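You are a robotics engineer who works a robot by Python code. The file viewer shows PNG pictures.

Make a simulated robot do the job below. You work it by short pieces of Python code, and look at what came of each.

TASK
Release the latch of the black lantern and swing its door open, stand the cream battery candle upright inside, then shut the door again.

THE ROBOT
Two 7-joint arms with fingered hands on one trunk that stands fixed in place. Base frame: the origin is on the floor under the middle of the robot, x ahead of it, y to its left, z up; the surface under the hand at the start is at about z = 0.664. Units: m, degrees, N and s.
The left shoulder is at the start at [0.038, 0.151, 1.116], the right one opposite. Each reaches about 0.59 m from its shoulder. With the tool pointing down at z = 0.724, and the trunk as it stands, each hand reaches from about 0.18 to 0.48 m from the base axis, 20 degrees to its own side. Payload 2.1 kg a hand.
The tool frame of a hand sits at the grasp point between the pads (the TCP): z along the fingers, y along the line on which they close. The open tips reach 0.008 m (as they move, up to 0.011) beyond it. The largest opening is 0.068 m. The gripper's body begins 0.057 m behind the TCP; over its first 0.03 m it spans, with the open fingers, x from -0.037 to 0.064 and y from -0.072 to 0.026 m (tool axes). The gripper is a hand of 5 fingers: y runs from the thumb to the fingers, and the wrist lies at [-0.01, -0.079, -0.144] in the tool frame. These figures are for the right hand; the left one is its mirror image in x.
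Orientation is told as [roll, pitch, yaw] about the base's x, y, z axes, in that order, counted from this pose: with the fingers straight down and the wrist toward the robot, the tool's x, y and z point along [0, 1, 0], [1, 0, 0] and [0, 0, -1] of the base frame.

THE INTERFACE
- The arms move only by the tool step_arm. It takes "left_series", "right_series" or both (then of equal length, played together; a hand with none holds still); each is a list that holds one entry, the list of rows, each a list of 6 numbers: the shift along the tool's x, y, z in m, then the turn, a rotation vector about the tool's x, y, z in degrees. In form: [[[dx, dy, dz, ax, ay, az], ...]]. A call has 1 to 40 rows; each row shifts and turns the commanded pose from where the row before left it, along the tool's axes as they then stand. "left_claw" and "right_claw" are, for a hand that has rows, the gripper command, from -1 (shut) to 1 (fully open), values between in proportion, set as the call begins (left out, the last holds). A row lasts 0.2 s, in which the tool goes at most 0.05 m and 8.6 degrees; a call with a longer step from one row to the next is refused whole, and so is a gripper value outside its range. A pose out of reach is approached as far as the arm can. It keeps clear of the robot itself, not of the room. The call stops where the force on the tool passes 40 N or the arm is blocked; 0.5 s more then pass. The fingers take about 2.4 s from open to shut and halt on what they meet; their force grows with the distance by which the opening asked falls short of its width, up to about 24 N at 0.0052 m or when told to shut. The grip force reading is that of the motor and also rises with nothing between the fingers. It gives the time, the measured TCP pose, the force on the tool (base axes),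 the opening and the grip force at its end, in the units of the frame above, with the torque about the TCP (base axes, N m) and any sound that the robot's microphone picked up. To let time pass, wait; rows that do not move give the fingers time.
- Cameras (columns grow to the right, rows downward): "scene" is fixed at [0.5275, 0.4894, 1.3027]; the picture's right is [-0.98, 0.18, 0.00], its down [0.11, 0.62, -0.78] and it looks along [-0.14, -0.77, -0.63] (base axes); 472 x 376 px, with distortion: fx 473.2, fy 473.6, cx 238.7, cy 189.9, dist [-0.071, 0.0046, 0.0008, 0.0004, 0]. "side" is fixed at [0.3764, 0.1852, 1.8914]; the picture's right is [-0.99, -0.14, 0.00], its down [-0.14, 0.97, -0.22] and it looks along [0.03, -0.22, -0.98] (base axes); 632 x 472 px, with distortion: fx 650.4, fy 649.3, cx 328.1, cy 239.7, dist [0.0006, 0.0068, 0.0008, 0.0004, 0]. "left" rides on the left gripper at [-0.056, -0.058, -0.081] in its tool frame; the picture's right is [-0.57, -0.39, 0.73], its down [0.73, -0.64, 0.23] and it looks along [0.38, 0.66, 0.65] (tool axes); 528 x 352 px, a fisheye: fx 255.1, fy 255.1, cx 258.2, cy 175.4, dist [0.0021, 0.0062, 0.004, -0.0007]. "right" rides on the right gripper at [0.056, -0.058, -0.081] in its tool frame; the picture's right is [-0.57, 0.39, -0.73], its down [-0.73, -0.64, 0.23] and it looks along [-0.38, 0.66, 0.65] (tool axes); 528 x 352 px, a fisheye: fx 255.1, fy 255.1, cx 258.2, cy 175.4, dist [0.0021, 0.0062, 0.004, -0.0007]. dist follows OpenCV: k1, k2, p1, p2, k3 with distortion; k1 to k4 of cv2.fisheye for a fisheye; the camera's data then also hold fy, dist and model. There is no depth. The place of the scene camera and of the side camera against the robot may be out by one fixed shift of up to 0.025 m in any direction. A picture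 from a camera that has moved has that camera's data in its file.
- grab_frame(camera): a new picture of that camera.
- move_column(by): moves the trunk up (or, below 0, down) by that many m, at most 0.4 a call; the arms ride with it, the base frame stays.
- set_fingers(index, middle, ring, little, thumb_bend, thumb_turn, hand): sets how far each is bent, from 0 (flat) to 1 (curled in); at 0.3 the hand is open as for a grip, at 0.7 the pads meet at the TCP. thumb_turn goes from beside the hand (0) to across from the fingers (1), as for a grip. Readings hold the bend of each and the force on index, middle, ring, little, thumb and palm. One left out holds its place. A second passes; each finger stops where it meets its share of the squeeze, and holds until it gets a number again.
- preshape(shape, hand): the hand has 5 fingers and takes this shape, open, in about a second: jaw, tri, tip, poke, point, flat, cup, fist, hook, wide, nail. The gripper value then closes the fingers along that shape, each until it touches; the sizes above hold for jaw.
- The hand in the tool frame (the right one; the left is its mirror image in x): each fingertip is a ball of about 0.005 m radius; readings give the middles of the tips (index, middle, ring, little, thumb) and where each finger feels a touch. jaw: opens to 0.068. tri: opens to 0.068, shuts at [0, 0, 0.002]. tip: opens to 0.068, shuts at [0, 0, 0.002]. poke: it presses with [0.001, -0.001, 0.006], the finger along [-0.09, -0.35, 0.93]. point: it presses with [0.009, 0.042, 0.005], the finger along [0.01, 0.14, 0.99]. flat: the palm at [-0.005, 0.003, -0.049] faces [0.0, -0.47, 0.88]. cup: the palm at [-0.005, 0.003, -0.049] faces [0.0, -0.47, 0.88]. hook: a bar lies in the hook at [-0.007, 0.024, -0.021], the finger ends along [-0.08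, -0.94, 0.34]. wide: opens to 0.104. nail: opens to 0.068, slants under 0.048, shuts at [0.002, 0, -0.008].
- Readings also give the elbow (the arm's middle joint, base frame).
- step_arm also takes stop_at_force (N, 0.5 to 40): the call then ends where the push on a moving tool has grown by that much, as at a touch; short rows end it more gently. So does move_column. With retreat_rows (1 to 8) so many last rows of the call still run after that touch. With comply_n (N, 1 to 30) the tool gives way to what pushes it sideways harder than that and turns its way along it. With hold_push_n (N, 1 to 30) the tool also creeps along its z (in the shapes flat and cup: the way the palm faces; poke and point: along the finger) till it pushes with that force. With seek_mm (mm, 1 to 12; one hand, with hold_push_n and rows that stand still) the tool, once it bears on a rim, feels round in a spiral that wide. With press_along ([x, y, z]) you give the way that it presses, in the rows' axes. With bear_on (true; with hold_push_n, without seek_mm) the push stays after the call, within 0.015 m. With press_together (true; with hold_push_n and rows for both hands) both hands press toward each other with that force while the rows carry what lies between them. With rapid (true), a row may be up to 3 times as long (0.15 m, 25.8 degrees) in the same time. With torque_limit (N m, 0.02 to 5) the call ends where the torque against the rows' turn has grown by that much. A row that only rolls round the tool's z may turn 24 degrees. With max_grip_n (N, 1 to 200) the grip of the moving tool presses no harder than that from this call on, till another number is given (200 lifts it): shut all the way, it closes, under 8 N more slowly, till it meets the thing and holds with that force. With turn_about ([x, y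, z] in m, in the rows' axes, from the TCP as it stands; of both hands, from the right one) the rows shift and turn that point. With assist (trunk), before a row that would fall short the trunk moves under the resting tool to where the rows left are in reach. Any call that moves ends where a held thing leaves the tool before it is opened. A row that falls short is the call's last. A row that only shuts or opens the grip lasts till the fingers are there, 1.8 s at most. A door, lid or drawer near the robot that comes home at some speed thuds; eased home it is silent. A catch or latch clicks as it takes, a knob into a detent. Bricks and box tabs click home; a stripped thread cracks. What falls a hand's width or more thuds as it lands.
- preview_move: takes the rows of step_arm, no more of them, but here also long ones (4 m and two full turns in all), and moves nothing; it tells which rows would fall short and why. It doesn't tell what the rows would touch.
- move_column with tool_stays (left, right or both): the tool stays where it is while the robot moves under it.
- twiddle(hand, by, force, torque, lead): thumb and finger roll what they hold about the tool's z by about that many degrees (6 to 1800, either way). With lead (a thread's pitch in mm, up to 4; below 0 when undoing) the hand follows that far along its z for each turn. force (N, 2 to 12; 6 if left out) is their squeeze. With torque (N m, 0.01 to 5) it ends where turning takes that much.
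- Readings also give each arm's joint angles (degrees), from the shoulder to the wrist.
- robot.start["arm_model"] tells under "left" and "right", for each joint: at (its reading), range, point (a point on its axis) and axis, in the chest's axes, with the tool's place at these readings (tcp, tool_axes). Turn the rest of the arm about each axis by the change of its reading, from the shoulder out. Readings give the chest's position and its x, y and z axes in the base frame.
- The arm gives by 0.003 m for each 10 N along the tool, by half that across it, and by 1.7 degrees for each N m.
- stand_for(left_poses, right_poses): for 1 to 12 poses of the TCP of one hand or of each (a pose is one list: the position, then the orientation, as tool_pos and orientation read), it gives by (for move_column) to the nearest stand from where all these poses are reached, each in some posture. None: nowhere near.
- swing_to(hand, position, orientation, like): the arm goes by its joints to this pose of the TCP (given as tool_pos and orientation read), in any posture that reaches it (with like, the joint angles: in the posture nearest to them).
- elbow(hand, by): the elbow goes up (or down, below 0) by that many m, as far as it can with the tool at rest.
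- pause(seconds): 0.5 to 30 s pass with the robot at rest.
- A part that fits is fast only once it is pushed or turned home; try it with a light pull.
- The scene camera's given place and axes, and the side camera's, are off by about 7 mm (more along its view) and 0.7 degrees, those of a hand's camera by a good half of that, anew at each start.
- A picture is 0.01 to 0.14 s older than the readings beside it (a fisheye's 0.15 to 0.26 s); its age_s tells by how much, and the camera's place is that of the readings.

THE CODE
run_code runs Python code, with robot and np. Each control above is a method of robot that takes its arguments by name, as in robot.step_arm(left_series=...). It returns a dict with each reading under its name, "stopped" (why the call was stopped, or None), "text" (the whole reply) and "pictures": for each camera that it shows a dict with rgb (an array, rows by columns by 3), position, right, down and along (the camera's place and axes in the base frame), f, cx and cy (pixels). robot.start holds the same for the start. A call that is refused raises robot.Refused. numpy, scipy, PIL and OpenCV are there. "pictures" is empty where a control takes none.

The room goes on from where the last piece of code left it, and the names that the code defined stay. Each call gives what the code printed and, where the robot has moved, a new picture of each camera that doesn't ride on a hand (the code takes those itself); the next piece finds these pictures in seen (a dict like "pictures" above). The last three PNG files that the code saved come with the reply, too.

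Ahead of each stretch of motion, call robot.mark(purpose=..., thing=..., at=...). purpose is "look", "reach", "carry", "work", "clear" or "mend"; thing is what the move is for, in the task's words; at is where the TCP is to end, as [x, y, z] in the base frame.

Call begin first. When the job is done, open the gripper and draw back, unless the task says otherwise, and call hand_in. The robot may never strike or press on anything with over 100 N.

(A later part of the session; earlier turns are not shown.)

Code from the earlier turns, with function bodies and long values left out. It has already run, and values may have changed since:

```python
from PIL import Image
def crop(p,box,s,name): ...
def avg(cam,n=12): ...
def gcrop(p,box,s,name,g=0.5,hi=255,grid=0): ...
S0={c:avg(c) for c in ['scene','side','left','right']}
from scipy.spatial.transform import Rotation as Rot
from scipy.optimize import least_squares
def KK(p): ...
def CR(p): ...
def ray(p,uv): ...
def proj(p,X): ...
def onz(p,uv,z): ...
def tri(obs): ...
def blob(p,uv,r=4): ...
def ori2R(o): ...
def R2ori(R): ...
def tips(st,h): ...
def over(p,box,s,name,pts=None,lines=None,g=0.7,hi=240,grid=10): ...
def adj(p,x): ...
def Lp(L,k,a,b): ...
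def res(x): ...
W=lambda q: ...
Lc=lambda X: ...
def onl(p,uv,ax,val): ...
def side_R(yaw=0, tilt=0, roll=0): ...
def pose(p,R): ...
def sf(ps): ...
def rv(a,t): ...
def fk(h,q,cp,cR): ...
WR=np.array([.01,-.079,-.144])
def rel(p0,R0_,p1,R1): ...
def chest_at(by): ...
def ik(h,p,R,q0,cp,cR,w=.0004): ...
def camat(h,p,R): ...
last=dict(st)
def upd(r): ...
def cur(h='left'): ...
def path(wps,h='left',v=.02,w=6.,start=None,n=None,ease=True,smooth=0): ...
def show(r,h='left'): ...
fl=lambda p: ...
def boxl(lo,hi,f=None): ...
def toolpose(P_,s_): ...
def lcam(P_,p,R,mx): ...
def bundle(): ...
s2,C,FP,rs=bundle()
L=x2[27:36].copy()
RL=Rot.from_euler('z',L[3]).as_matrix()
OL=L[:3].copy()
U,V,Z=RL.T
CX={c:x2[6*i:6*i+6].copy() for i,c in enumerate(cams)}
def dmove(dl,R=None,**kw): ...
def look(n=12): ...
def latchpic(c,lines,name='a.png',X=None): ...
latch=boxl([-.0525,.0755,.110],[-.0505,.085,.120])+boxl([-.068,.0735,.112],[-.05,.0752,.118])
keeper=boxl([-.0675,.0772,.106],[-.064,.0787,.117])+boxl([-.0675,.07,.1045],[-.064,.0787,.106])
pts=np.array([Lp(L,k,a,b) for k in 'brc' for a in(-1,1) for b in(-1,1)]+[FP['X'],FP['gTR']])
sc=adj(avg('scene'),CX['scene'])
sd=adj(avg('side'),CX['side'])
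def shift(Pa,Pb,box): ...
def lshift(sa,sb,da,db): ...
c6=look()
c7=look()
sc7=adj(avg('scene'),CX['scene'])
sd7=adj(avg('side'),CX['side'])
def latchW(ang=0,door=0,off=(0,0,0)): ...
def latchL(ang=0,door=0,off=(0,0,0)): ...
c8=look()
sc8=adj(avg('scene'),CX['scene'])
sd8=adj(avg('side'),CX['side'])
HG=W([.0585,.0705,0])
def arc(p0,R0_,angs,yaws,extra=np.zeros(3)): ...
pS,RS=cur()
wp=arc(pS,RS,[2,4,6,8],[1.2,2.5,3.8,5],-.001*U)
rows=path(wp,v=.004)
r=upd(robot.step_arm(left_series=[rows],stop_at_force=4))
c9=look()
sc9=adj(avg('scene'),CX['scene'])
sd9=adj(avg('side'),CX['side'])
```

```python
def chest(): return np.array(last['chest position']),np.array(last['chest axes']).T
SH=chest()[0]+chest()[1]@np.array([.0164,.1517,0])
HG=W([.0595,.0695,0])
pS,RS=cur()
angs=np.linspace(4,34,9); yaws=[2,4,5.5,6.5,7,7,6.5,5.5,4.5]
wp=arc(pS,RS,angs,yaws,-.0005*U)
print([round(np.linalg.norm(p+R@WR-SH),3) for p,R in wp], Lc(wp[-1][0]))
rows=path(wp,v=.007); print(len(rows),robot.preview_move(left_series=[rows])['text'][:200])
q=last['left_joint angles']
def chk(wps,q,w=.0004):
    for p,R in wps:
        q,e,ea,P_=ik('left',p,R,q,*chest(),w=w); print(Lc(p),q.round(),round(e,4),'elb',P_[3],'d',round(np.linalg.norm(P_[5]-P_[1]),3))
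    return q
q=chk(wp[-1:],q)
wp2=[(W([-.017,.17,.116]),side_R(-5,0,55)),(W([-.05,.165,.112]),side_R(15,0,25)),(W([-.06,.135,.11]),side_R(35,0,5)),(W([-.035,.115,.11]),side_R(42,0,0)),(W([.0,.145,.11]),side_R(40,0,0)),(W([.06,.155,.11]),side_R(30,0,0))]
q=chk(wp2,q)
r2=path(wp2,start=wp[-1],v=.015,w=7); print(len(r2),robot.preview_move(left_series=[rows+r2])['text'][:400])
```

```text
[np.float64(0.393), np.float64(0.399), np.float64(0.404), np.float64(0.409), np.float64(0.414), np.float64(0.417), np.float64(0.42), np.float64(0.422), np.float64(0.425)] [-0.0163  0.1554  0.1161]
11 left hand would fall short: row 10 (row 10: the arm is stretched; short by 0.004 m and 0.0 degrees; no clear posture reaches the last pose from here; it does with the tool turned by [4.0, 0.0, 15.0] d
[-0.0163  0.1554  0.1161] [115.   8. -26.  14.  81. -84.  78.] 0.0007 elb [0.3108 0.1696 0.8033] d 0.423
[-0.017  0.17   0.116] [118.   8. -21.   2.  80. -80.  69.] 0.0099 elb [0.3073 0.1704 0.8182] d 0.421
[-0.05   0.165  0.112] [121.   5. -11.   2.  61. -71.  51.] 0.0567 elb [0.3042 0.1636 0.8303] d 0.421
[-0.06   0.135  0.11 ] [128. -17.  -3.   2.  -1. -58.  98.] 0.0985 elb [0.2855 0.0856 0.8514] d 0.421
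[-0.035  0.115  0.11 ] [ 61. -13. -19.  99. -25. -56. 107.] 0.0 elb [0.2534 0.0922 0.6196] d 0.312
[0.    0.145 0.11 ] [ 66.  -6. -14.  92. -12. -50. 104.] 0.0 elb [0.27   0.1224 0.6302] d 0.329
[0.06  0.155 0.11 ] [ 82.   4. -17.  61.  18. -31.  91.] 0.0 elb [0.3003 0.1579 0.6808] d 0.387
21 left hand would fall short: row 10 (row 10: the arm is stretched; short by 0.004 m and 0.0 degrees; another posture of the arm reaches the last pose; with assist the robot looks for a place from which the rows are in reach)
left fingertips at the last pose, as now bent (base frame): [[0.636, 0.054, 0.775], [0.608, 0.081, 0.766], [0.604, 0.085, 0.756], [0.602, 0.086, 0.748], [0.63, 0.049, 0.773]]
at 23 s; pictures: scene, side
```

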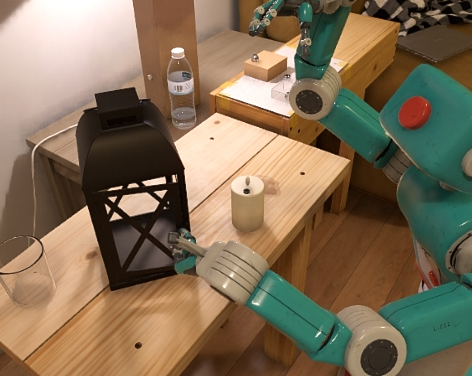

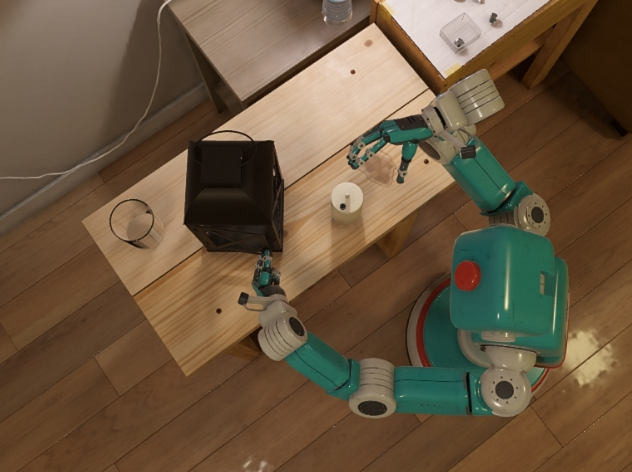

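```python
def HR(yaw=0,tilt=0,roll=0): return rv(Z,np.radians(yaw))@rv(U,np.radians(tilt))@rv(V,np.radians(roll))@np.array([-Z,U,-V]).T
angs=np.linspace(4,32,8); yaws=[1.5,2.5,3,3,3,2.5,2,1]
wp=arc(pS,RS,angs,yaws,-.0005*U)
print([round(np.linalg.norm(p+R@WR-SH),3) for p,R in wp], Lc(wp[-1][0]))
rows=path(wp,v=.007); pv=robot.preview_move(left_series=[rows]); print(len(rows),pv['text'][:200])
if 'every row' in pv['text']:
    robot.mark(purpose='work',thing='door of the black lantern',at=fl(wp[-1][0]))
    r=upd(robot.step_arm(left_series=[rows],stop_at_force=4)); show(r)
    c10=look(); latchpic(c10,latchL(50,40),'b.png',c10['tp']); print(Lc(c10['tp']),Lc(c10['tips'][[0,4]]))
    over(c10,(0,0,528,352),2,'a.png',pts,g=.6,grid=20)
    sc10=adj(avg('scene'),CX['scene']); sd10=adj(avg('side'),CX['side']); lshift(sc,sc10,sd,sd10)
```

```text
[np.float64(0.391), np.float64(0.395), np.float64(0.398), np.float64(0.401), np.float64(0.404), np.float64(0.407), np.float64(0.41), np.float64(0.413)] [-0.0193  0.1527  0.1161]
11 every row is in reach
left fingertips at the last pose, as now bent (base frame): [[0.559, 0.038, 0.777], [0.547, 0.077, 0.777], [0.538, 0.082, 0.772], [0.53, 0.084, 0.769], [0.553, 0.038, 0.783]]
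stopped None | t 26.4
{'left_tool_pos': [0.5563, 0.0398, 0.7799], 'left_orientation': [-90.2, 59.7, 2.2], 'left_contact_force': [0.2, -0.5, 2.1], 'left_ft_torque': [-0.01, -0.01, 0.03], 'left_width': 0.0033, 'left_finger_force': 7.8, 'left_shape': 'tip', 'left_bend': [0.71, 1.0, 1.0, 1.0, 0.69, 1.0], 'left_finger forces': [5.3, 0.0, 0.1, 0.1, 7.8, 0.1], 'left_fingertips': [[-0.0035, 0.0033, 0.0026], [0.0061, -0.0012, -0.0379], [0.0162, -0.0023, -0.0429], [0.0235, -0.0044, -0.046], [0.0002, -0.0045, 0.002]], 'left_touch': [[-0.002, 0.001, 0.0018], None, None, None, [-0.0004, -0.0037, 0.0036]], 'left_joint angles': [104.7, 12.5, -25.1, 38.4, 79.2, -83.8, 93.6], 'left_elbow': [0.3084, 0.1919, 0.7658], "left joints allow a turn about the tool's z of": [110.0, 0.0], 'trunk travel left (down, up)': [-0.006, 0.898], 'chest position': [0.0804, -0.0006, 0.7667], 'chest axes': [[0.941, 0.0001, -0.3384], [0.0, 1.0, 0.0004], [0.3384, -0.0003, 0.941]]}
[-0.0165  0.1533  0.1161] [[-0.0121  0.1502  0.115 ]
 [-0.0191  0.1516  0.1199]]
scene cap (array([-1.92, -0.43], dtype=float32), 0.975)
scene baseHinge (array([-1.88, -0.58], dtype=float32), 0.965)
scene roofLatch (array([-2.89, -0.64], dtype=float32), 0.978)
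side roof far hinge (array([-0.96,  0.3 ], dtype=float32), 0.95)
side roof far latch (array([-1.14, -0.99], dtype=float32), 0.998)
side base hinge (array([-0.79, -0.51], dtype=float32), 0.957)
side roof hinge (array([-2.1, -2. ], dtype=float32), 0.997)
at 27 s; pictures: scene, side, b.png, a.png
```

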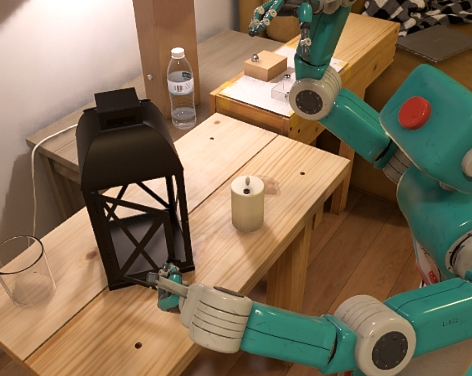

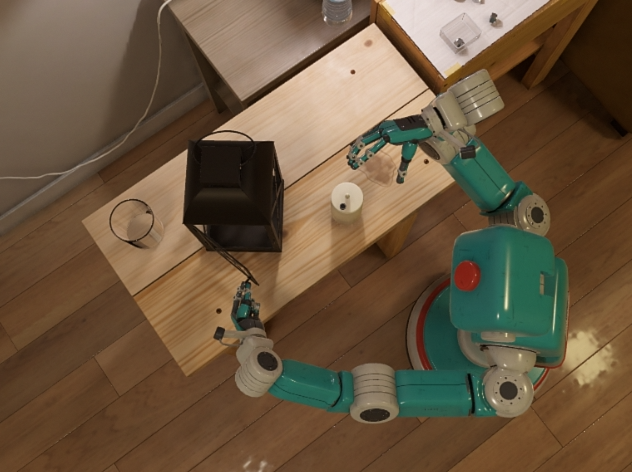

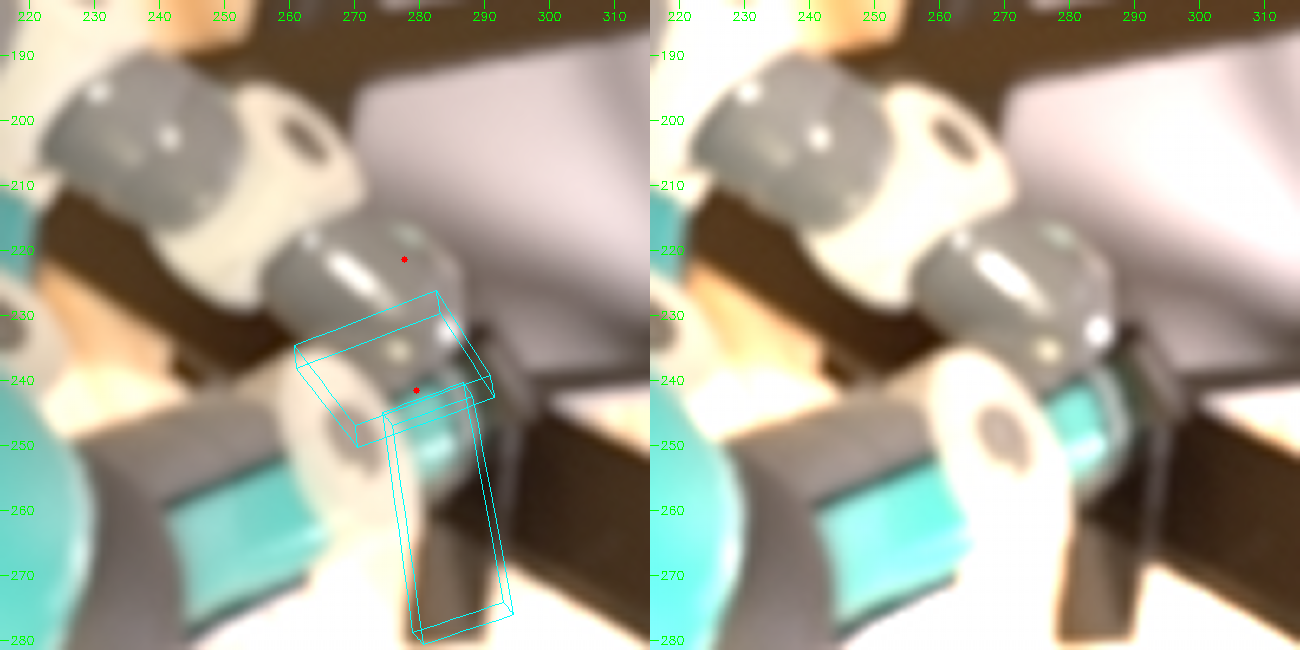

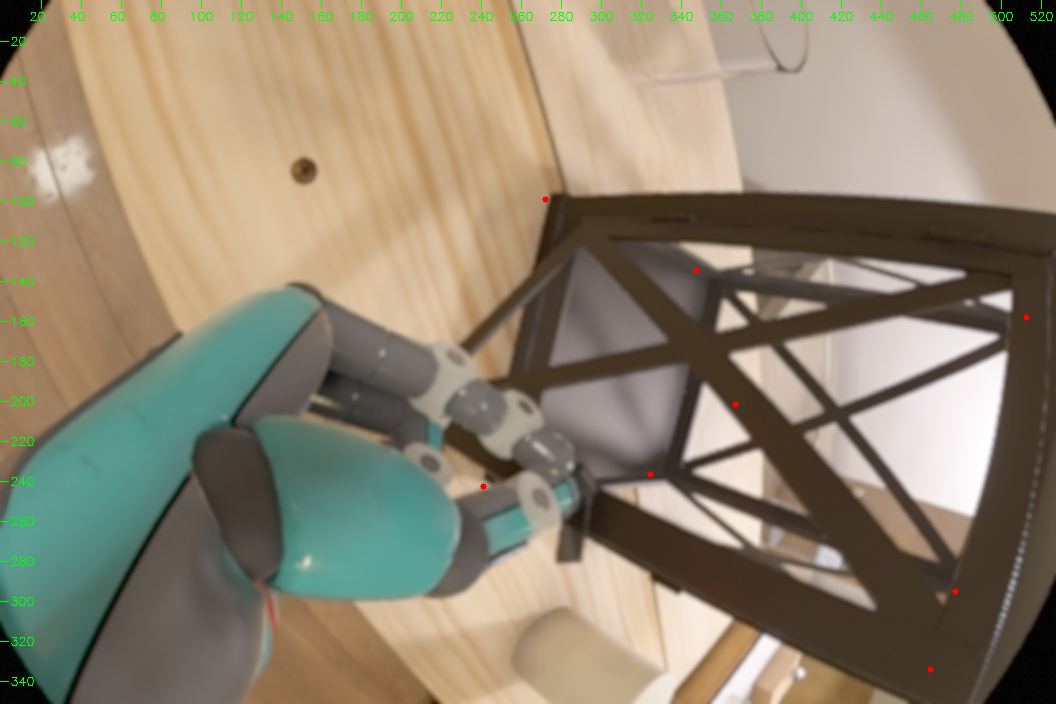

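```python
HL=np.array([.061,.0685,0])
def pol(r,a,z): return W(HL+[-r*np.cos(np.radians(a)),r*np.sin(np.radians(a)),z])
wp2=[(W([-.019,.168,.116]),HR(-2,0,57)),(W([-.05,.174,.114]),HR(12,0,35)),(W([-.071,.14,.111]),HR(28,0,12)),(W([-.058,.113,.11]),HR(37,0,2)),(pol(.109,19,.11),HR(40,0,0))]
r2=[[0]*6]*2+path(wp2,v=.012,w=7,smooth=1); pv=robot.preview_move(left_series=[r2]); print(len(r2),pv['text'][:400])
if 'every row' in pv['text']:
    robot.mark(purpose='reach',thing='door of the black lantern',at=fl(wp2[-1][0]))
    r=upd(robot.step_arm(left_series=[r2],left_claw=-.6)); show(r)
    c11=look(); print(Lc(c11['tp']),Lc(c11['tips'][[0,4]]))
    over(c11,(0,0,528,352),2,'a.png',pts,g=.6,grid=20)
    sc11=adj(avg('scene'),CX['scene']); sd11=adj(avg('side'),CX['side']); lshift(sc,sc11,sd,sd11)
    def doorL(a): 
        A,B,C_,D=pol(0,a,.024),pol(.116,a,.024),pol(.116,a,.203),pol(0,a,.203); return [(A,B),(B,C_),(C_,D),(D,A)]
    a=over(sc11,(80,170,230,330),4,None,lines=doorL(40)); b=over(sd11,(170,170,320,330),4,None,lines=doorL(40)); Image.fromarray(np.hstack([a,b])).save('b.png')
```

```text
17 every row is in reach
left fingertips at the last pose, as now bent (base frame): [[0.536, -0.014, 0.776], [0.509, 0.012, 0.765], [0.504, 0.014, 0.755], [0.501, 0.015, 0.747], [0.537, -0.012, 0.767]]
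stopped None | t 31.7
{'left_tool_pos': [0.539, -0.0123, 0.7705], 'left_orientation': [-89.7, -0.1, 48.5], 'left_contact_force': [-0.5, 0.5, -0.2], 'left_ft_torque': [0.01, 0.02, 0.02], 'left_width': 0.0157, 'left_finger_force': 0.2, 'left_shape': 'tip', 'left_bend': [0.62, 0.93, 0.95, 0.97, 0.61, 1.0], 'left_finger forces': [0.1, 0.1, 0.0, 0.0, 0.0, 0.0], 'left_fingertips': [[0.0004, 0.0114, 0.0019], [0.0055, -0.0033, -0.0312], [0.0156, -0.0036, -0.0357], [0.0238, -0.0052, -0.0401], [0.0004, -0.0124, 0.0015]], 'left_joint angles': [76.0, 10.3, -46.4, 100.9, -15.5, -67.4, 139.6], 'left_elbow': [0.285, 0.1721, 0.6553], "left joints allow a turn about the tool's z of": [250.0, -120.0], 'trunk travel left (down, up)': [-0.006, 0.898], 'chest position': [0.0804, -0.001, 0.7668], 'chest axes': [[0.941, 0.0003, -0.3384], [0.0, 1.0, 0.0008], [0.3384, -0.0008, 0.941]]}
[-0.0426  0.1035  0.1076] [[-0.0327  0.1094  0.1072]
 [-0.0511  0.0944  0.1071]]
scene cap (array([-1.94, -0.44], dtype=float32), 0.977)
scene baseHinge (array([-1.87, -0.58], dtype=float32), 0.965)
scene roofLatch (array([-2.93, -0.64], dtype=float32), 0.978)
side roof far hinge (array([-0.93,  0.29], dtype=float32), 0.956)
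side roof far latch (array([-1.12, -0.88], dtype=float32), 0.999)
side base hinge (array([-0.91, -0.53], dtype=float32), 0.952)
side roof hinge (array([-2.11, -1.89], dtype=float32), 0.998)
at 32 s; pictures: scene, side, a.png, b.png
```

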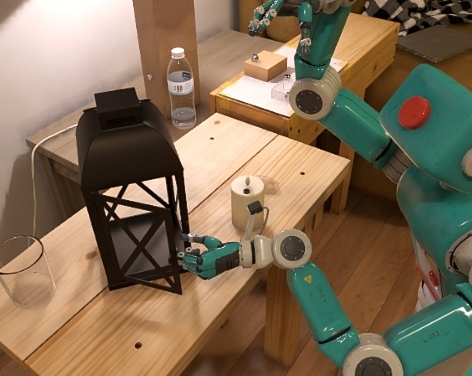

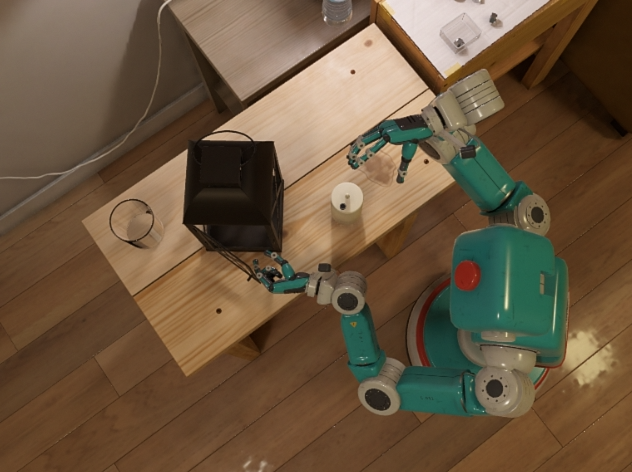

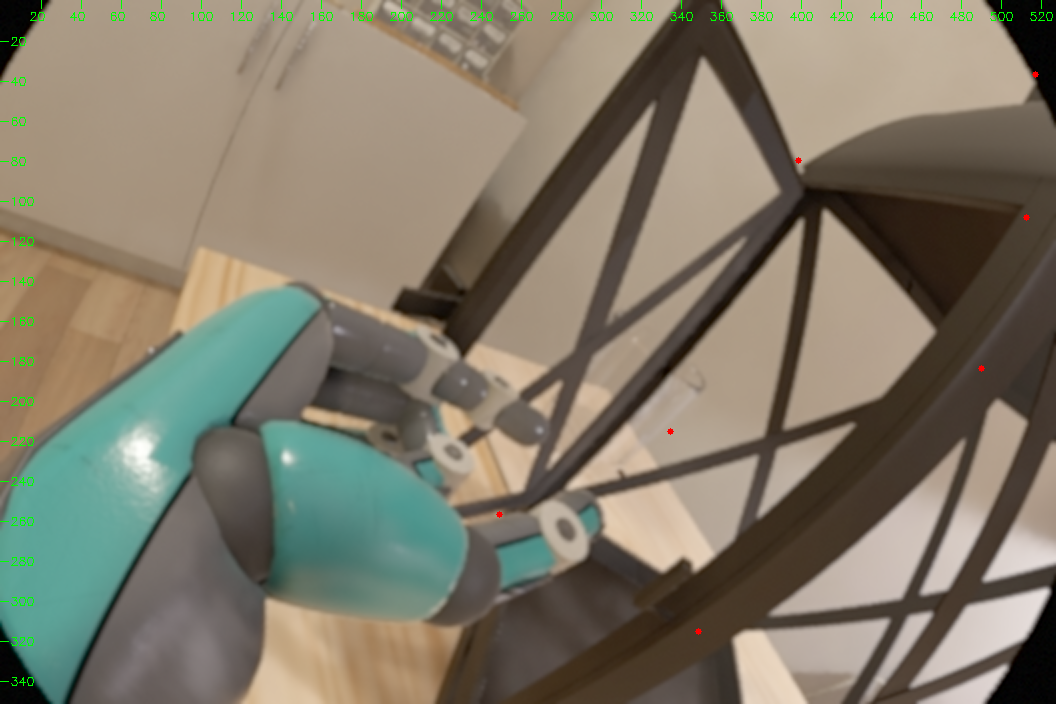

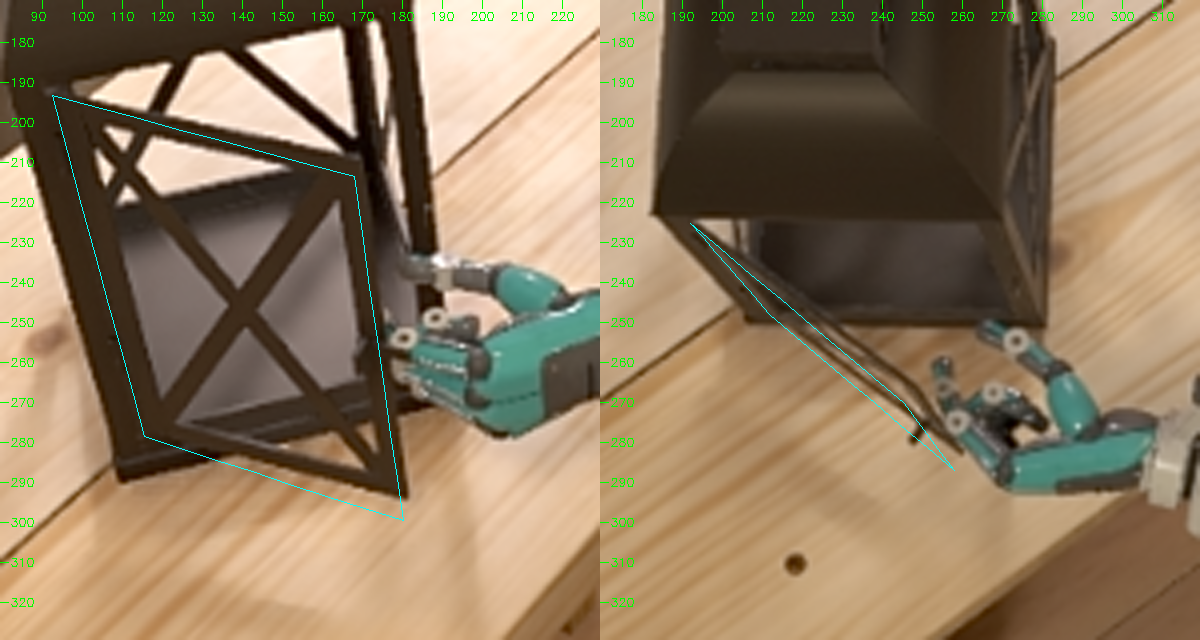

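```python
A=np.linspace(25,88,10); wp=[(pol(np.interp(a,[19,50,88],[.109,.102,.096]),a,.108),HR(np.interp(a,[19,88],[40,32]))) for a in A]
rows=path(wp,v=.009); pv=robot.preview_move(left_series=[rows]); print(len(rows),pv['text'][:300])
if 'every row' in pv['text']:
    robot.mark(purpose='work',thing='door of the black lantern',at=fl(wp[-1][0]))
    r=upd(robot.step_arm(left_series=[rows],stop_at_force=3)); show(r)
    c12=look(); print(Lc(c12['tp']),Lc(c12['tips'][[0,4]]))
    over(c12,(0,0,528,352),2,'a.png',pts,g=.6,grid=20)
    sc12=adj(avg('scene'),CX['scene']); sd12=adj(avg('side'),CX['side']); lshift(sc,sc12,sd,sd12)
    a=over(sc12,(60,160,230,340),4,None,lines=doorL(98)); b=over(sd12,(150,150,320,330),4,None,lines=doorL(98)); Image.fromarray(np.hstack([a,b])).save('b.png')
```

```text
15 every row is in reach
left fingertips at the last pose, as now bent (base frame): [[0.638, 0.068, 0.771], [0.606, 0.083, 0.765], [0.602, 0.086, 0.755], [0.598, 0.09, 0.747], [0.62, 0.052, 0.771]]
stopped None | t 37.7
{'left_tool_pos': [0.6283, 0.0594, 0.7705], 'left_orientation': [-90.2, -0.2, 40.4], 'left_contact_force': [-0.2, 0.3, 0.2], 'left_ft_torque': [-0.02, 0.0, 0.01], 'left_width': 0.0157, 'left_finger_force': 0.0, 'left_shape': 'tip', 'left_bend': [0.62, 0.93, 0.95, 0.97, 0.61, 1.0], 'left_finger forces': [0.1, 0.0, 0.0, 0.0, 0.1, 0.0], 'left_fingertips': [[0.0004, 0.0114, 0.0019], [0.0055, -0.0033, -0.0312], [0.0156, -0.0036, -0.0357], [0.0238, -0.0052, -0.0401], [0.0004, -0.0124, 0.0015]], 'left_joint angles': [87.3, 18.6, -44.5, 67.2, 10.3, -29.4, 128.5], 'left_elbow': [0.2975, 0.206, 0.6985], "left joints allow a turn about the tool's z of": [60.0, -70.0], 'trunk travel left (down, up)': [-0.006, 0.898], 'chest position': [0.0806, -0.0006, 0.7673], 'chest axes':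 [[0.9411, 0.0001, -0.3381], [0.0, 1.0, 0.0004], [0.3381, -0.0004, 0.9411]]}
[0.0573 0.1622 0.1073] [[0.068  0.1666 0.1069]
 [0.0476 0.1543 0.1068]]
scene cap (array([-1.92, -0.4 ], dtype=float32), 0.974)
scene baseHinge (array([-1.62, -0.67], dtype=float32), 0.752)
scene roofLatch (array([-2.91, -0.65], dtype=float32), 0.978)
side roof far hinge (array([-0.92,  0.3 ], dtype=float32), 0.955)
side roof far latch (array([-1.11, -0.91], dtype=float32), 0.998)
side base hinge (array([-1.07, -0.58], dtype=float32), 0.891)
side roof hinge (array([-2.13, -1.89], dtype=float32), 0.995)
at 38 s; pictures: scene, side, a.png, b.png
```

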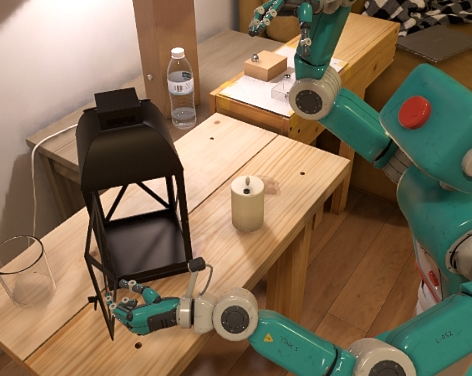

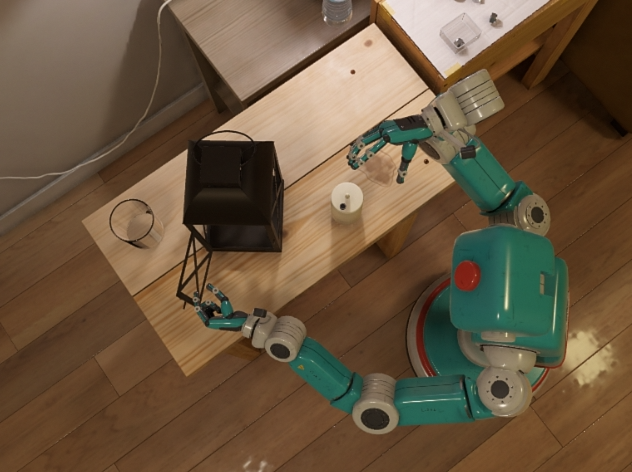

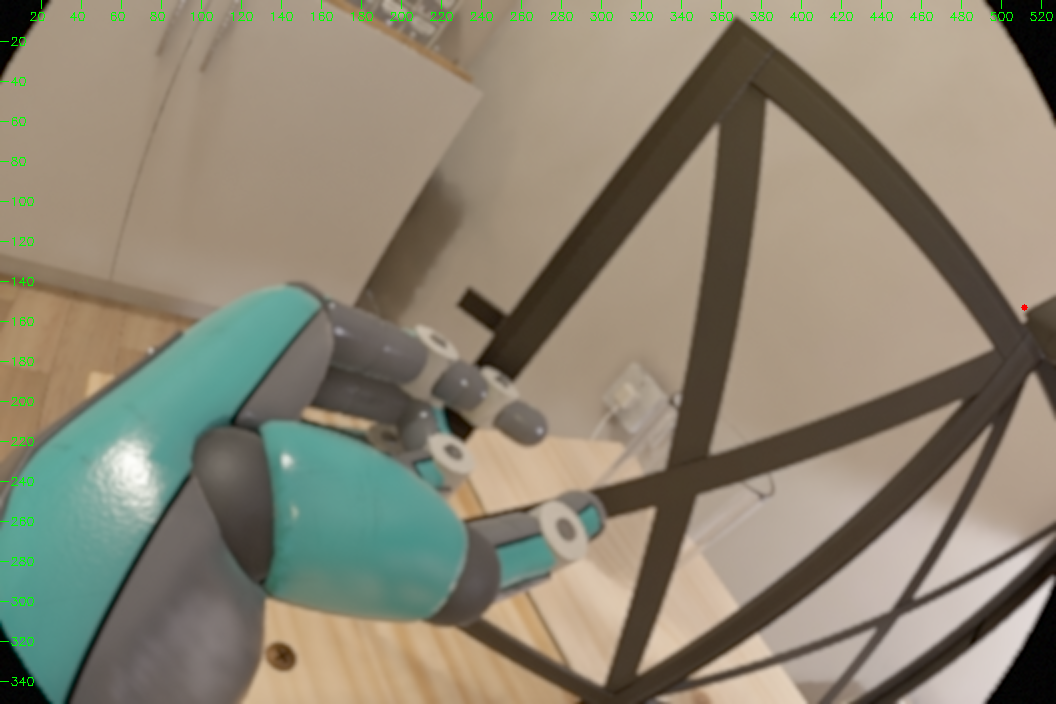

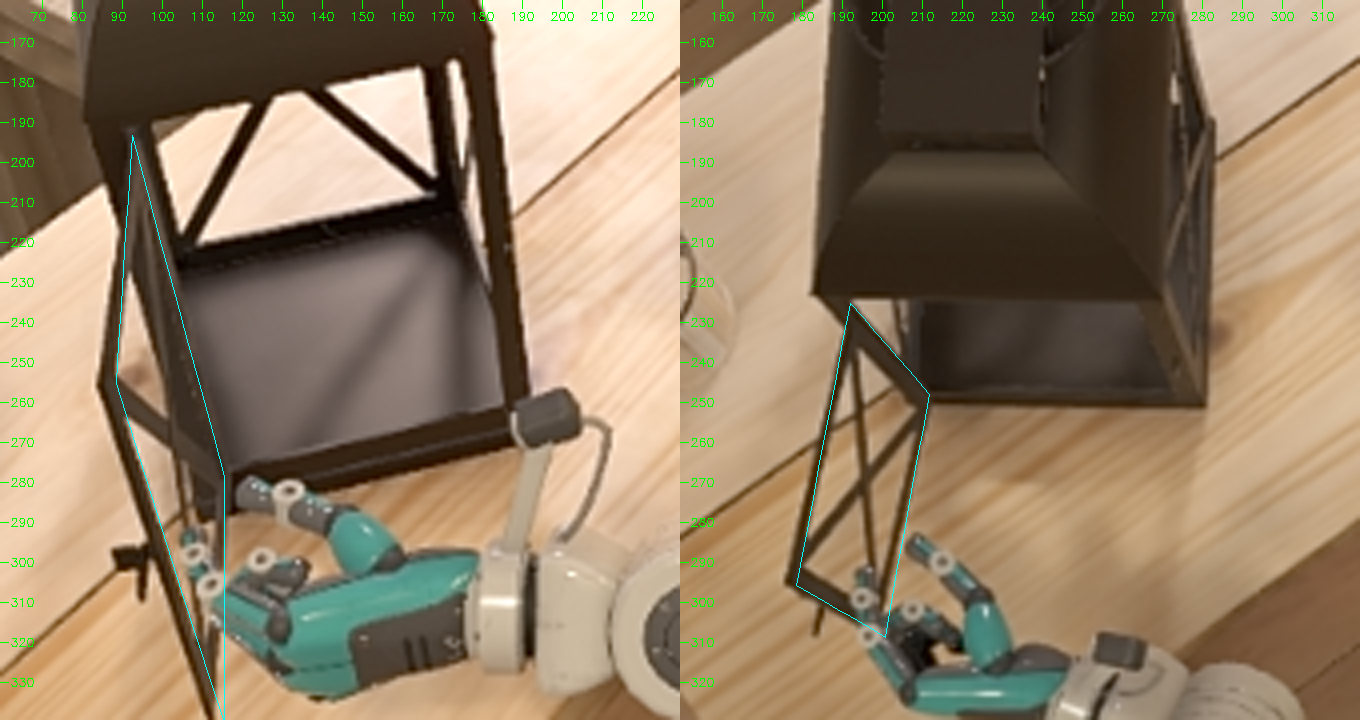

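```python
from scipy.ndimage import map_coordinates,gaussian_filter
def samp(P_,uv,sig=.5):
    g=gaussian_filter(P_['f32'].mean(2),sig); return map_coordinates(g,[uv[:,1],uv[:,0]],order=1,mode='nearest')
def edge_off(P_,A,B,n=15,w=5):
    X=np.linspace(A,B,n); uv=proj(P_,X); t=uv[-1]-uv[0]; t/=np.linalg.norm(t); nn=np.array([-t[1],t[0]]); s=np.arange(-w,w+.01,.1); out=[]
    g=gaussian_filter(P_['f32'].mean(2),.6)
    for q in uv:
        pp=q+s[:,None]*nn; v=map_coordinates(g,[pp[:,1],pp[:,0]],order=3,mode='nearest'); d=np.abs(np.gradient(v)); out.append(q+s[d.argmax()]*nn)
    return X,np.array(out),nn
b_,r_,c_=L[4],L[5],L[6]; h1,h2=L[7],L[8]
E={'side':[([-.06,b_,0],[.04,b_,0]),([r_,-.05,h1],[r_,.06,h1]),([-.068,-r_,h1],[-.048,-r_,h1]),([-b_,-.045,0],[-b_,.06,0])],
   'scene':[([-.025,-c_,h2],[.025,-c_,h2]),([-.04,b_,0],[.02,b_,0]),([-.069,.069,.13],[-.069,.069,.2]),([-.069,.069,.045],[-.069,.069,.09])]}
def lfit(Ps):
    D=[(P_,)+edge_off(P_,W(A),W(B)) for k,P_ in Ps.items() for A,B in E[k]]
    def f(d): return np.concatenate([(proj(P_,W(Lc(X)@rv(Z,d[2]).T+[d[0],d[1],0]))-uv)@nn for P_,X,uv,nn in D])
    s=least_squares(f,np.zeros(3),loss='soft_l1',f_scale=.3,x_scale=.001); return s.x,np.abs(f(s.x)).mean()
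Cs0={k:adj(S0[k],CX[k]) for k in('side','scene')}
d0=lfit(Cs0); d1=lfit({'side':sd12,'scene':sc12}); print(d0,d1)
# candle
def circ(c,r,z,n=24): 
    a=np.linspace(0,2*np.pi,n+1); P_=np.stack([c[0]+r*np.cos(a),c[1]+r*np.sin(a),np.full(n+1,z)],1); return [(P_[i],P_[i+1]) for i in range(n)]
ctop=tri([(C['scene'],(247.3,185.2)),(C['side'],(346.6,197)),(C['right'],(149.5,176.5))]); print(ctop); cc=ctop[0]
cl=circ(cc,.0278,cc[2])+circ(cc,.0278,.663)
ims=[over(C['scene'],(217,170,277,240),7,None,lines=cl,g=1),over(C['side'],(316,170,376,240),7,None,lines=cl,g=1),over(C['right'],(110,145,175,215),7,None,lines=cl,g=1)]
Image.fromarray(np.hstack(ims)).save('a.png')
Tf=lambda q:c12['tp']+c12['tR']@np.array(q)
cb=boxl([-.066,-.072,-.097],[-.046,-.046,-.07],Tf)
Image.fromarray(np.hstack([over(sc12,(150,240,270,350),5.5,None,[Tf(WR)],lines=cb),over(sd12,(230,290,320,372),5.5*110/82,None,[Tf(WR)],lines=cb)[:605]])).save('b.png')
print('sill',onl(sc12,(150,269),1,.066),'floor back',onl(sc12,(135,221.5),1,-.069),'rail top back',onl(sc12,(135,214.5),1,-.072))
```

```text
(array([-0.0011,  0.0009,  0.0027]), np.float64(0.15101242366403053)) (array([ 0.0019, -0.0015, -0.0094]), np.float64(0.22935571668908192))
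(array([ 0.4066, -0.1505,  0.7471]), [array([0.1, 0.4]), array([ 0.4, -0.3]), array([ 0.4, -0.5])])
sill [0.0044 0.066  0.0231] floor back [ 0.0085 -0.069   0.0107] rail top back [ 0.0058 -0.072   0.0249]
at 38 s; pictures: a.png, b.png
```

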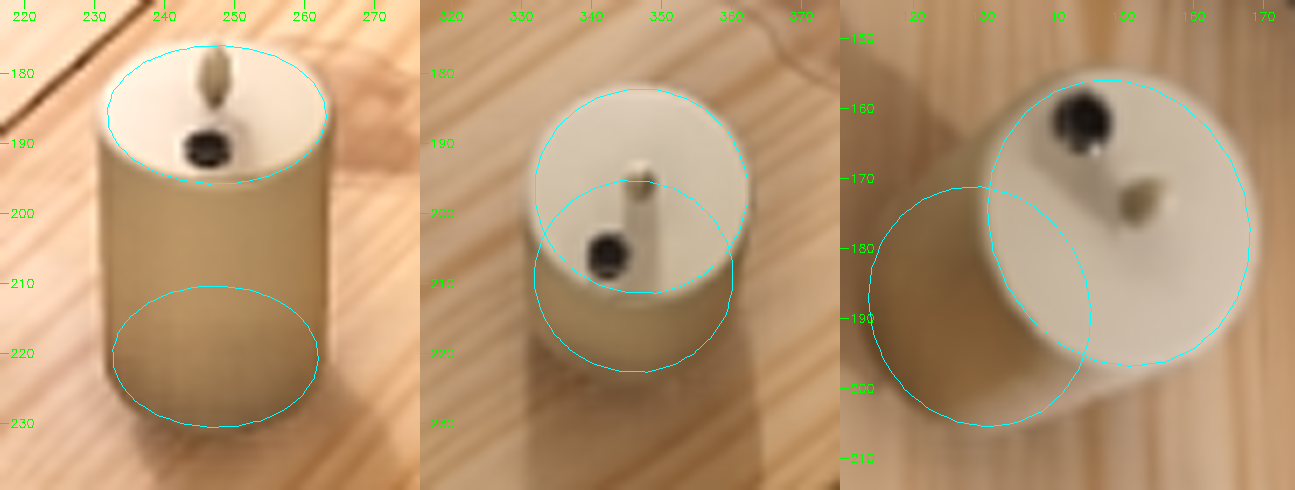

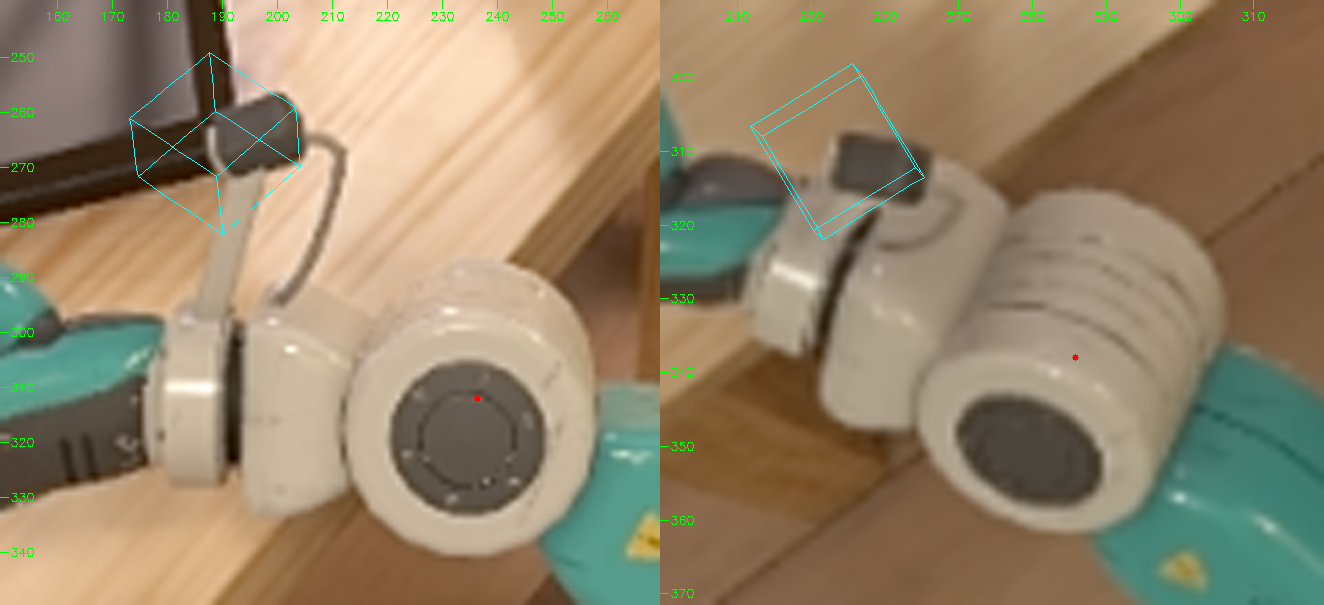

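```python
dd=d1[0]-d0[0]
OL0,RL0,L0=OL.copy(),RL.copy(),L.copy()
OL=W([dd[0],dd[1],0]); L[:3]=OL; L[3]+=dd[2]; RL=Rot.from_euler('z',L[3]).as_matrix(); U,V,Z=RL.T; print(OL,np.degrees(L[3]))
pts=np.array([Lp(L,k,a,b) for k in 'brc' for a in(-1,1) for b in(-1,1)])
HL=np.array([.058,.071,0])
cc=np.array([.407,-.1505,.663]); RG=HR(18,3); zh=RG[:,2].copy(); zh[2]=0; zh/=np.linalg.norm(zh)
pG=cc+[0,0,.061]+.003*zh; pP=pG-.058*zh
wp=[([.53,.055,.765],HR(28,1)),([.43,0.0,.745],HR(22,2)),(pP-.035*zh+[.005,0,.004],RG),(pP,RG)]
rows=path(wp,v=.025,smooth=2); pv=robot.preview_move(left_series=[rows+path([(pG,RG)],start=(pP,RG))]); print(len(rows),pv['text'][:400])
chk(wp+[(pG,RG)],last['left_joint angles'])
if 'every row' in pv['text']:
    robot.mark(purpose='reach',thing='cream battery candle',at=fl(pG))
    r=upd(robot.step_arm(left_series=[rows])); show(r)
    r=upd(robot.preshape(shape='jaw',hand='left')); show(r)
    c13=look(); print(c13['tp'],pP)
    cl=circ(cc,.0295,.747)+circ(cc,.0295,.663)
    over(c13,(0,0,528,352),2.4,'a.png',c13['tips'],lines=cl,g=.8,grid=20)
```

```text
[ 0.5994 -0.1106  0.663 ] 7.707203609819347
15 every row is in reach
left fingertips at the last pose, as now bent (base frame): [[0.419, -0.147, 0.726], [0.391, -0.124, 0.722], [0.388, -0.119, 0.712], [0.385, -0.115, 0.704], [0.398, -0.158, 0.726]]
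[-0.0466  0.1734  0.102 ] [ 73.  34. -41. 109.  10. -48. 134.] 0.0 elb [0.2605 0.2577 0.6619] d 0.287
[-0.153   0.1324  0.082 ] [ 62.  31. -46. 136.  -0. -66. 138.] 0.0 elb [0.2417 0.2493 0.6295] d 0.206
[-0.2189  0.0712  0.065 ] [ 59.  16. -60. 140. -16. -78. 136.] 0.0 elb [0.2443 0.1884 0.6036] d 0.193
[-0.213   0.0386  0.061 ] [ 61.   8. -63. 130. -19. -76. 137.] 0.0 elb [0.25   0.1609 0.605 ] d 0.223
[-0.1951 -0.0166  0.061 ] [ 65.  -3. -65. 112. -22. -71. 139.] 0.0 elb [0.2595 0.1168 0.6186] d 0.278
stopped None | t 41.8
{'left_tool_pos': [0.3815, -0.0981, 0.7275], 'left_orientation': [-87.0, 0.5, 25.7], 'left_contact_force': [0.1, 0.7, 0.0], 'left_ft_torque': [0.03, -0.02, -0.03], 'left_width': 0.0157, 'left_finger_force': 0.0, 'left_shape': 'tip', 'left_bend': [0.62, 0.93, 0.95, 0.97, 0.61, 1.0], 'left_finger forces': [0.1, 0.0, 0.0, 0.0, 0.0, 0.0], 'left_fingertips': [[0.0004, 0.0114, 0.0019], [0.0055, -0.0033, -0.0312], [0.0156, -0.0036, -0.0357], [0.0238, -0.0052, -0.0401], [0.0004, -0.0124, 0.0015]], 'left_joint angles': [62.6, 9.0, -63.2, 132.5, -18.1, -79.0, 137.2], 'left_elbow': [0.2529, 0.1614, 0.6076], "left joints allow a turn about the tool's z of": [330.0, -80.0], 'trunk travel left (down, up)': [-0.006, 0.898], 'chest position': [0.0801, -0.0011, 0.7663], 'chest axes': [[0.941, 0.0003, -0.3384], [0.0, 1.0, 0.001], [0.3384, -0.001, 0.941]]}
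stopped None | t 42.7
{'left_tool_pos': [0.3814, -0.0978, 0.7277], 'left_orientation': [-87.0, 0.5, 25.7], 'left_contact_force': [1.3, 0.5, 0.0], 'left_ft_torque': [0.0, -0.02, 0.0], 'left_width': 0.0639, 'left_finger_force': 0.0, 'left_shape': 'jaw', 'left_bend': [0.32, 0.35, 0.35, 0.44, 0.32, 0.98], 'left_finger forces': [0.1, 0.0, 0.0, 0.0, 0.0, 0.0], 'left_fingertips': [[-0.0028, 0.0357, 0.0023], [0.0073, 0.0337, 0.003], [0.0182, 0.0349, 0.0], [0.0288, 0.0295, -0.0089], [0.0003, -0.0381, 0.0017]], 'left_joint angles': [62.6, 9.0, -63.1, 132.7, -18.0, -79.0, 137.1], 'left_elbow': [0.2527, 0.1617, 0.6054], 'trunk travel left (down, up)': [-0.006, 0.898], 'chest position': [0.0801, -0.0011, 0.7663], 'chest axes': [[0.941, 0.0003, -0.3384], [0.0, 1.0, 0.001], [0.3384, -0.001, 0.941]]}
[ 0.3818 -0.0973  0.7275] [ 0.3831 -0.1009  0.724 ]
at 43 s; pictures: scene, side, a.png
```

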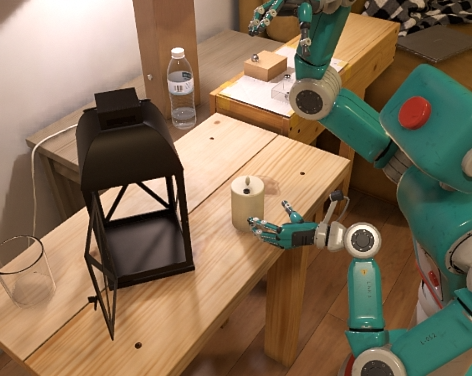

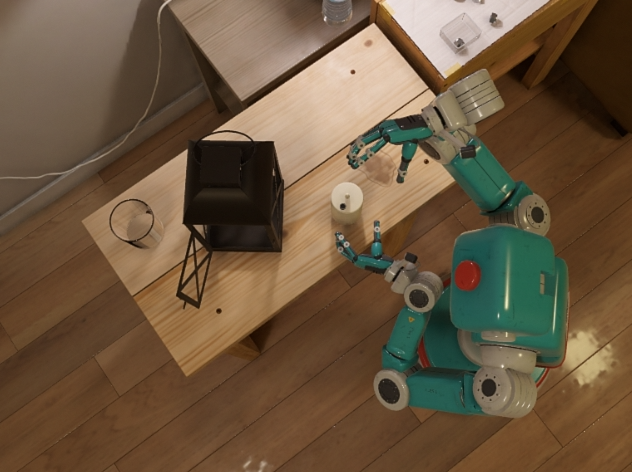

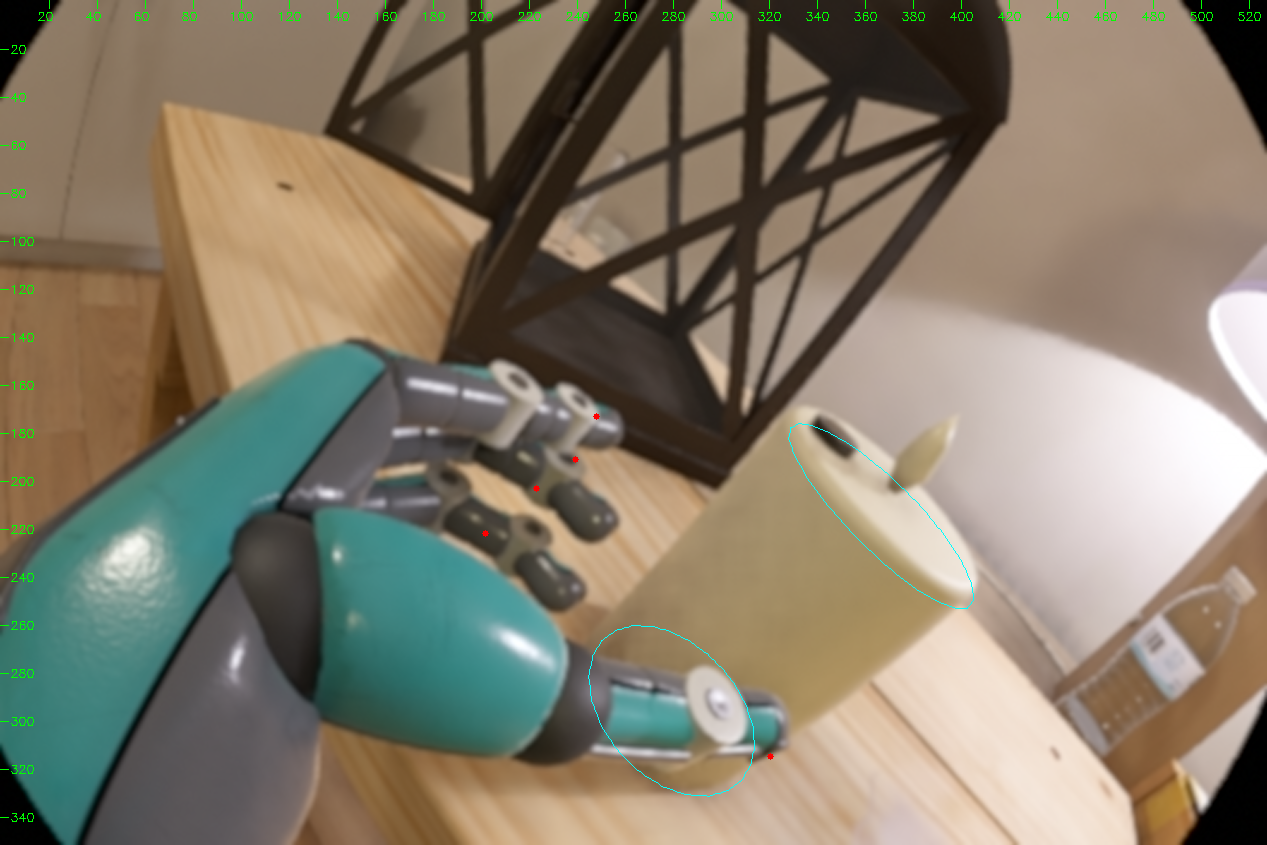

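```python
pG2=pG+.0016*RG[:,1]
rows=path([(pG2-.04*zh,RG),(pG2,RG)],v=.009,start=(c13['tp'],c13['tR']))
robot.mark(purpose='reach',thing='cream battery candle',at=fl(pG2))
r=upd(robot.step_arm(left_series=[rows],left_claw=1)); show(r)
c14=look(); print(c14['tp'],pG2)
over(c14,(0,0,528,352),2.4,'a.png',c14['tips'],lines=cl,g=.8,grid=20)
sc14=adj(avg('scene'),CX['scene']); sd14=adj(avg('side'),CX['side'])
ims=[over(sc14,(207,160,307,250),6,None,c14['tips'],lines=cl,g=1),over(sd14,(306,165,406,255),6,None,c14['tips'],lines=cl,g=1)]
Image.fromarray(np.hstack(ims)).save('b.png')
```

```text
stopped None | t 44.8
{'left_tool_pos': [0.4107, -0.1537, 0.7218], 'left_orientation': [-86.9, -0.1, 25.7], 'left_contact_force': [0.7, -0.2, -0.3], 'left_ft_torque': [0.0, -0.04, 0.0], 'left_width': 0.0653, 'left_finger_force': 0.0, 'left_shape': 'jaw', 'left_bend': [0.32, 0.31, 0.3, 0.3, 0.33, 0.97], 'left_finger forces': [0.3, 0.0, 0.0, 0.1, 0.2, 0.0], 'left_fingertips': [[-0.004, 0.0358, 0.003], [0.0068, 0.0381, 0.0024], [0.0181, 0.0386, -0.0005], [0.0281, 0.0382, -0.0124], [-0.0005, -0.0392, 0.0002]], 'left_joint angles': [68.6, -1.6, -66.7, 112.3, -20.6, -72.3, 142.5], 'left_elbow': [0.264, 0.1201, 0.6263], "left joints allow a turn about the tool's z of": [280.0, -90.0], 'trunk travel left (down, up)': [-0.006, 0.898], 'chest position': [0.0801, -0.0013, 0.7666], 'chest axes': [[0.9411, 0.0004, -0.3381], [0.0, 1.0, 0.0013], [0.3381, -0.0012, 0.9411]]}
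[ 0.4104 -0.1538  0.7219] [ 0.4097 -0.1525  0.724 ]
at 45 s; pictures: scene, side, a.png, b.png
```

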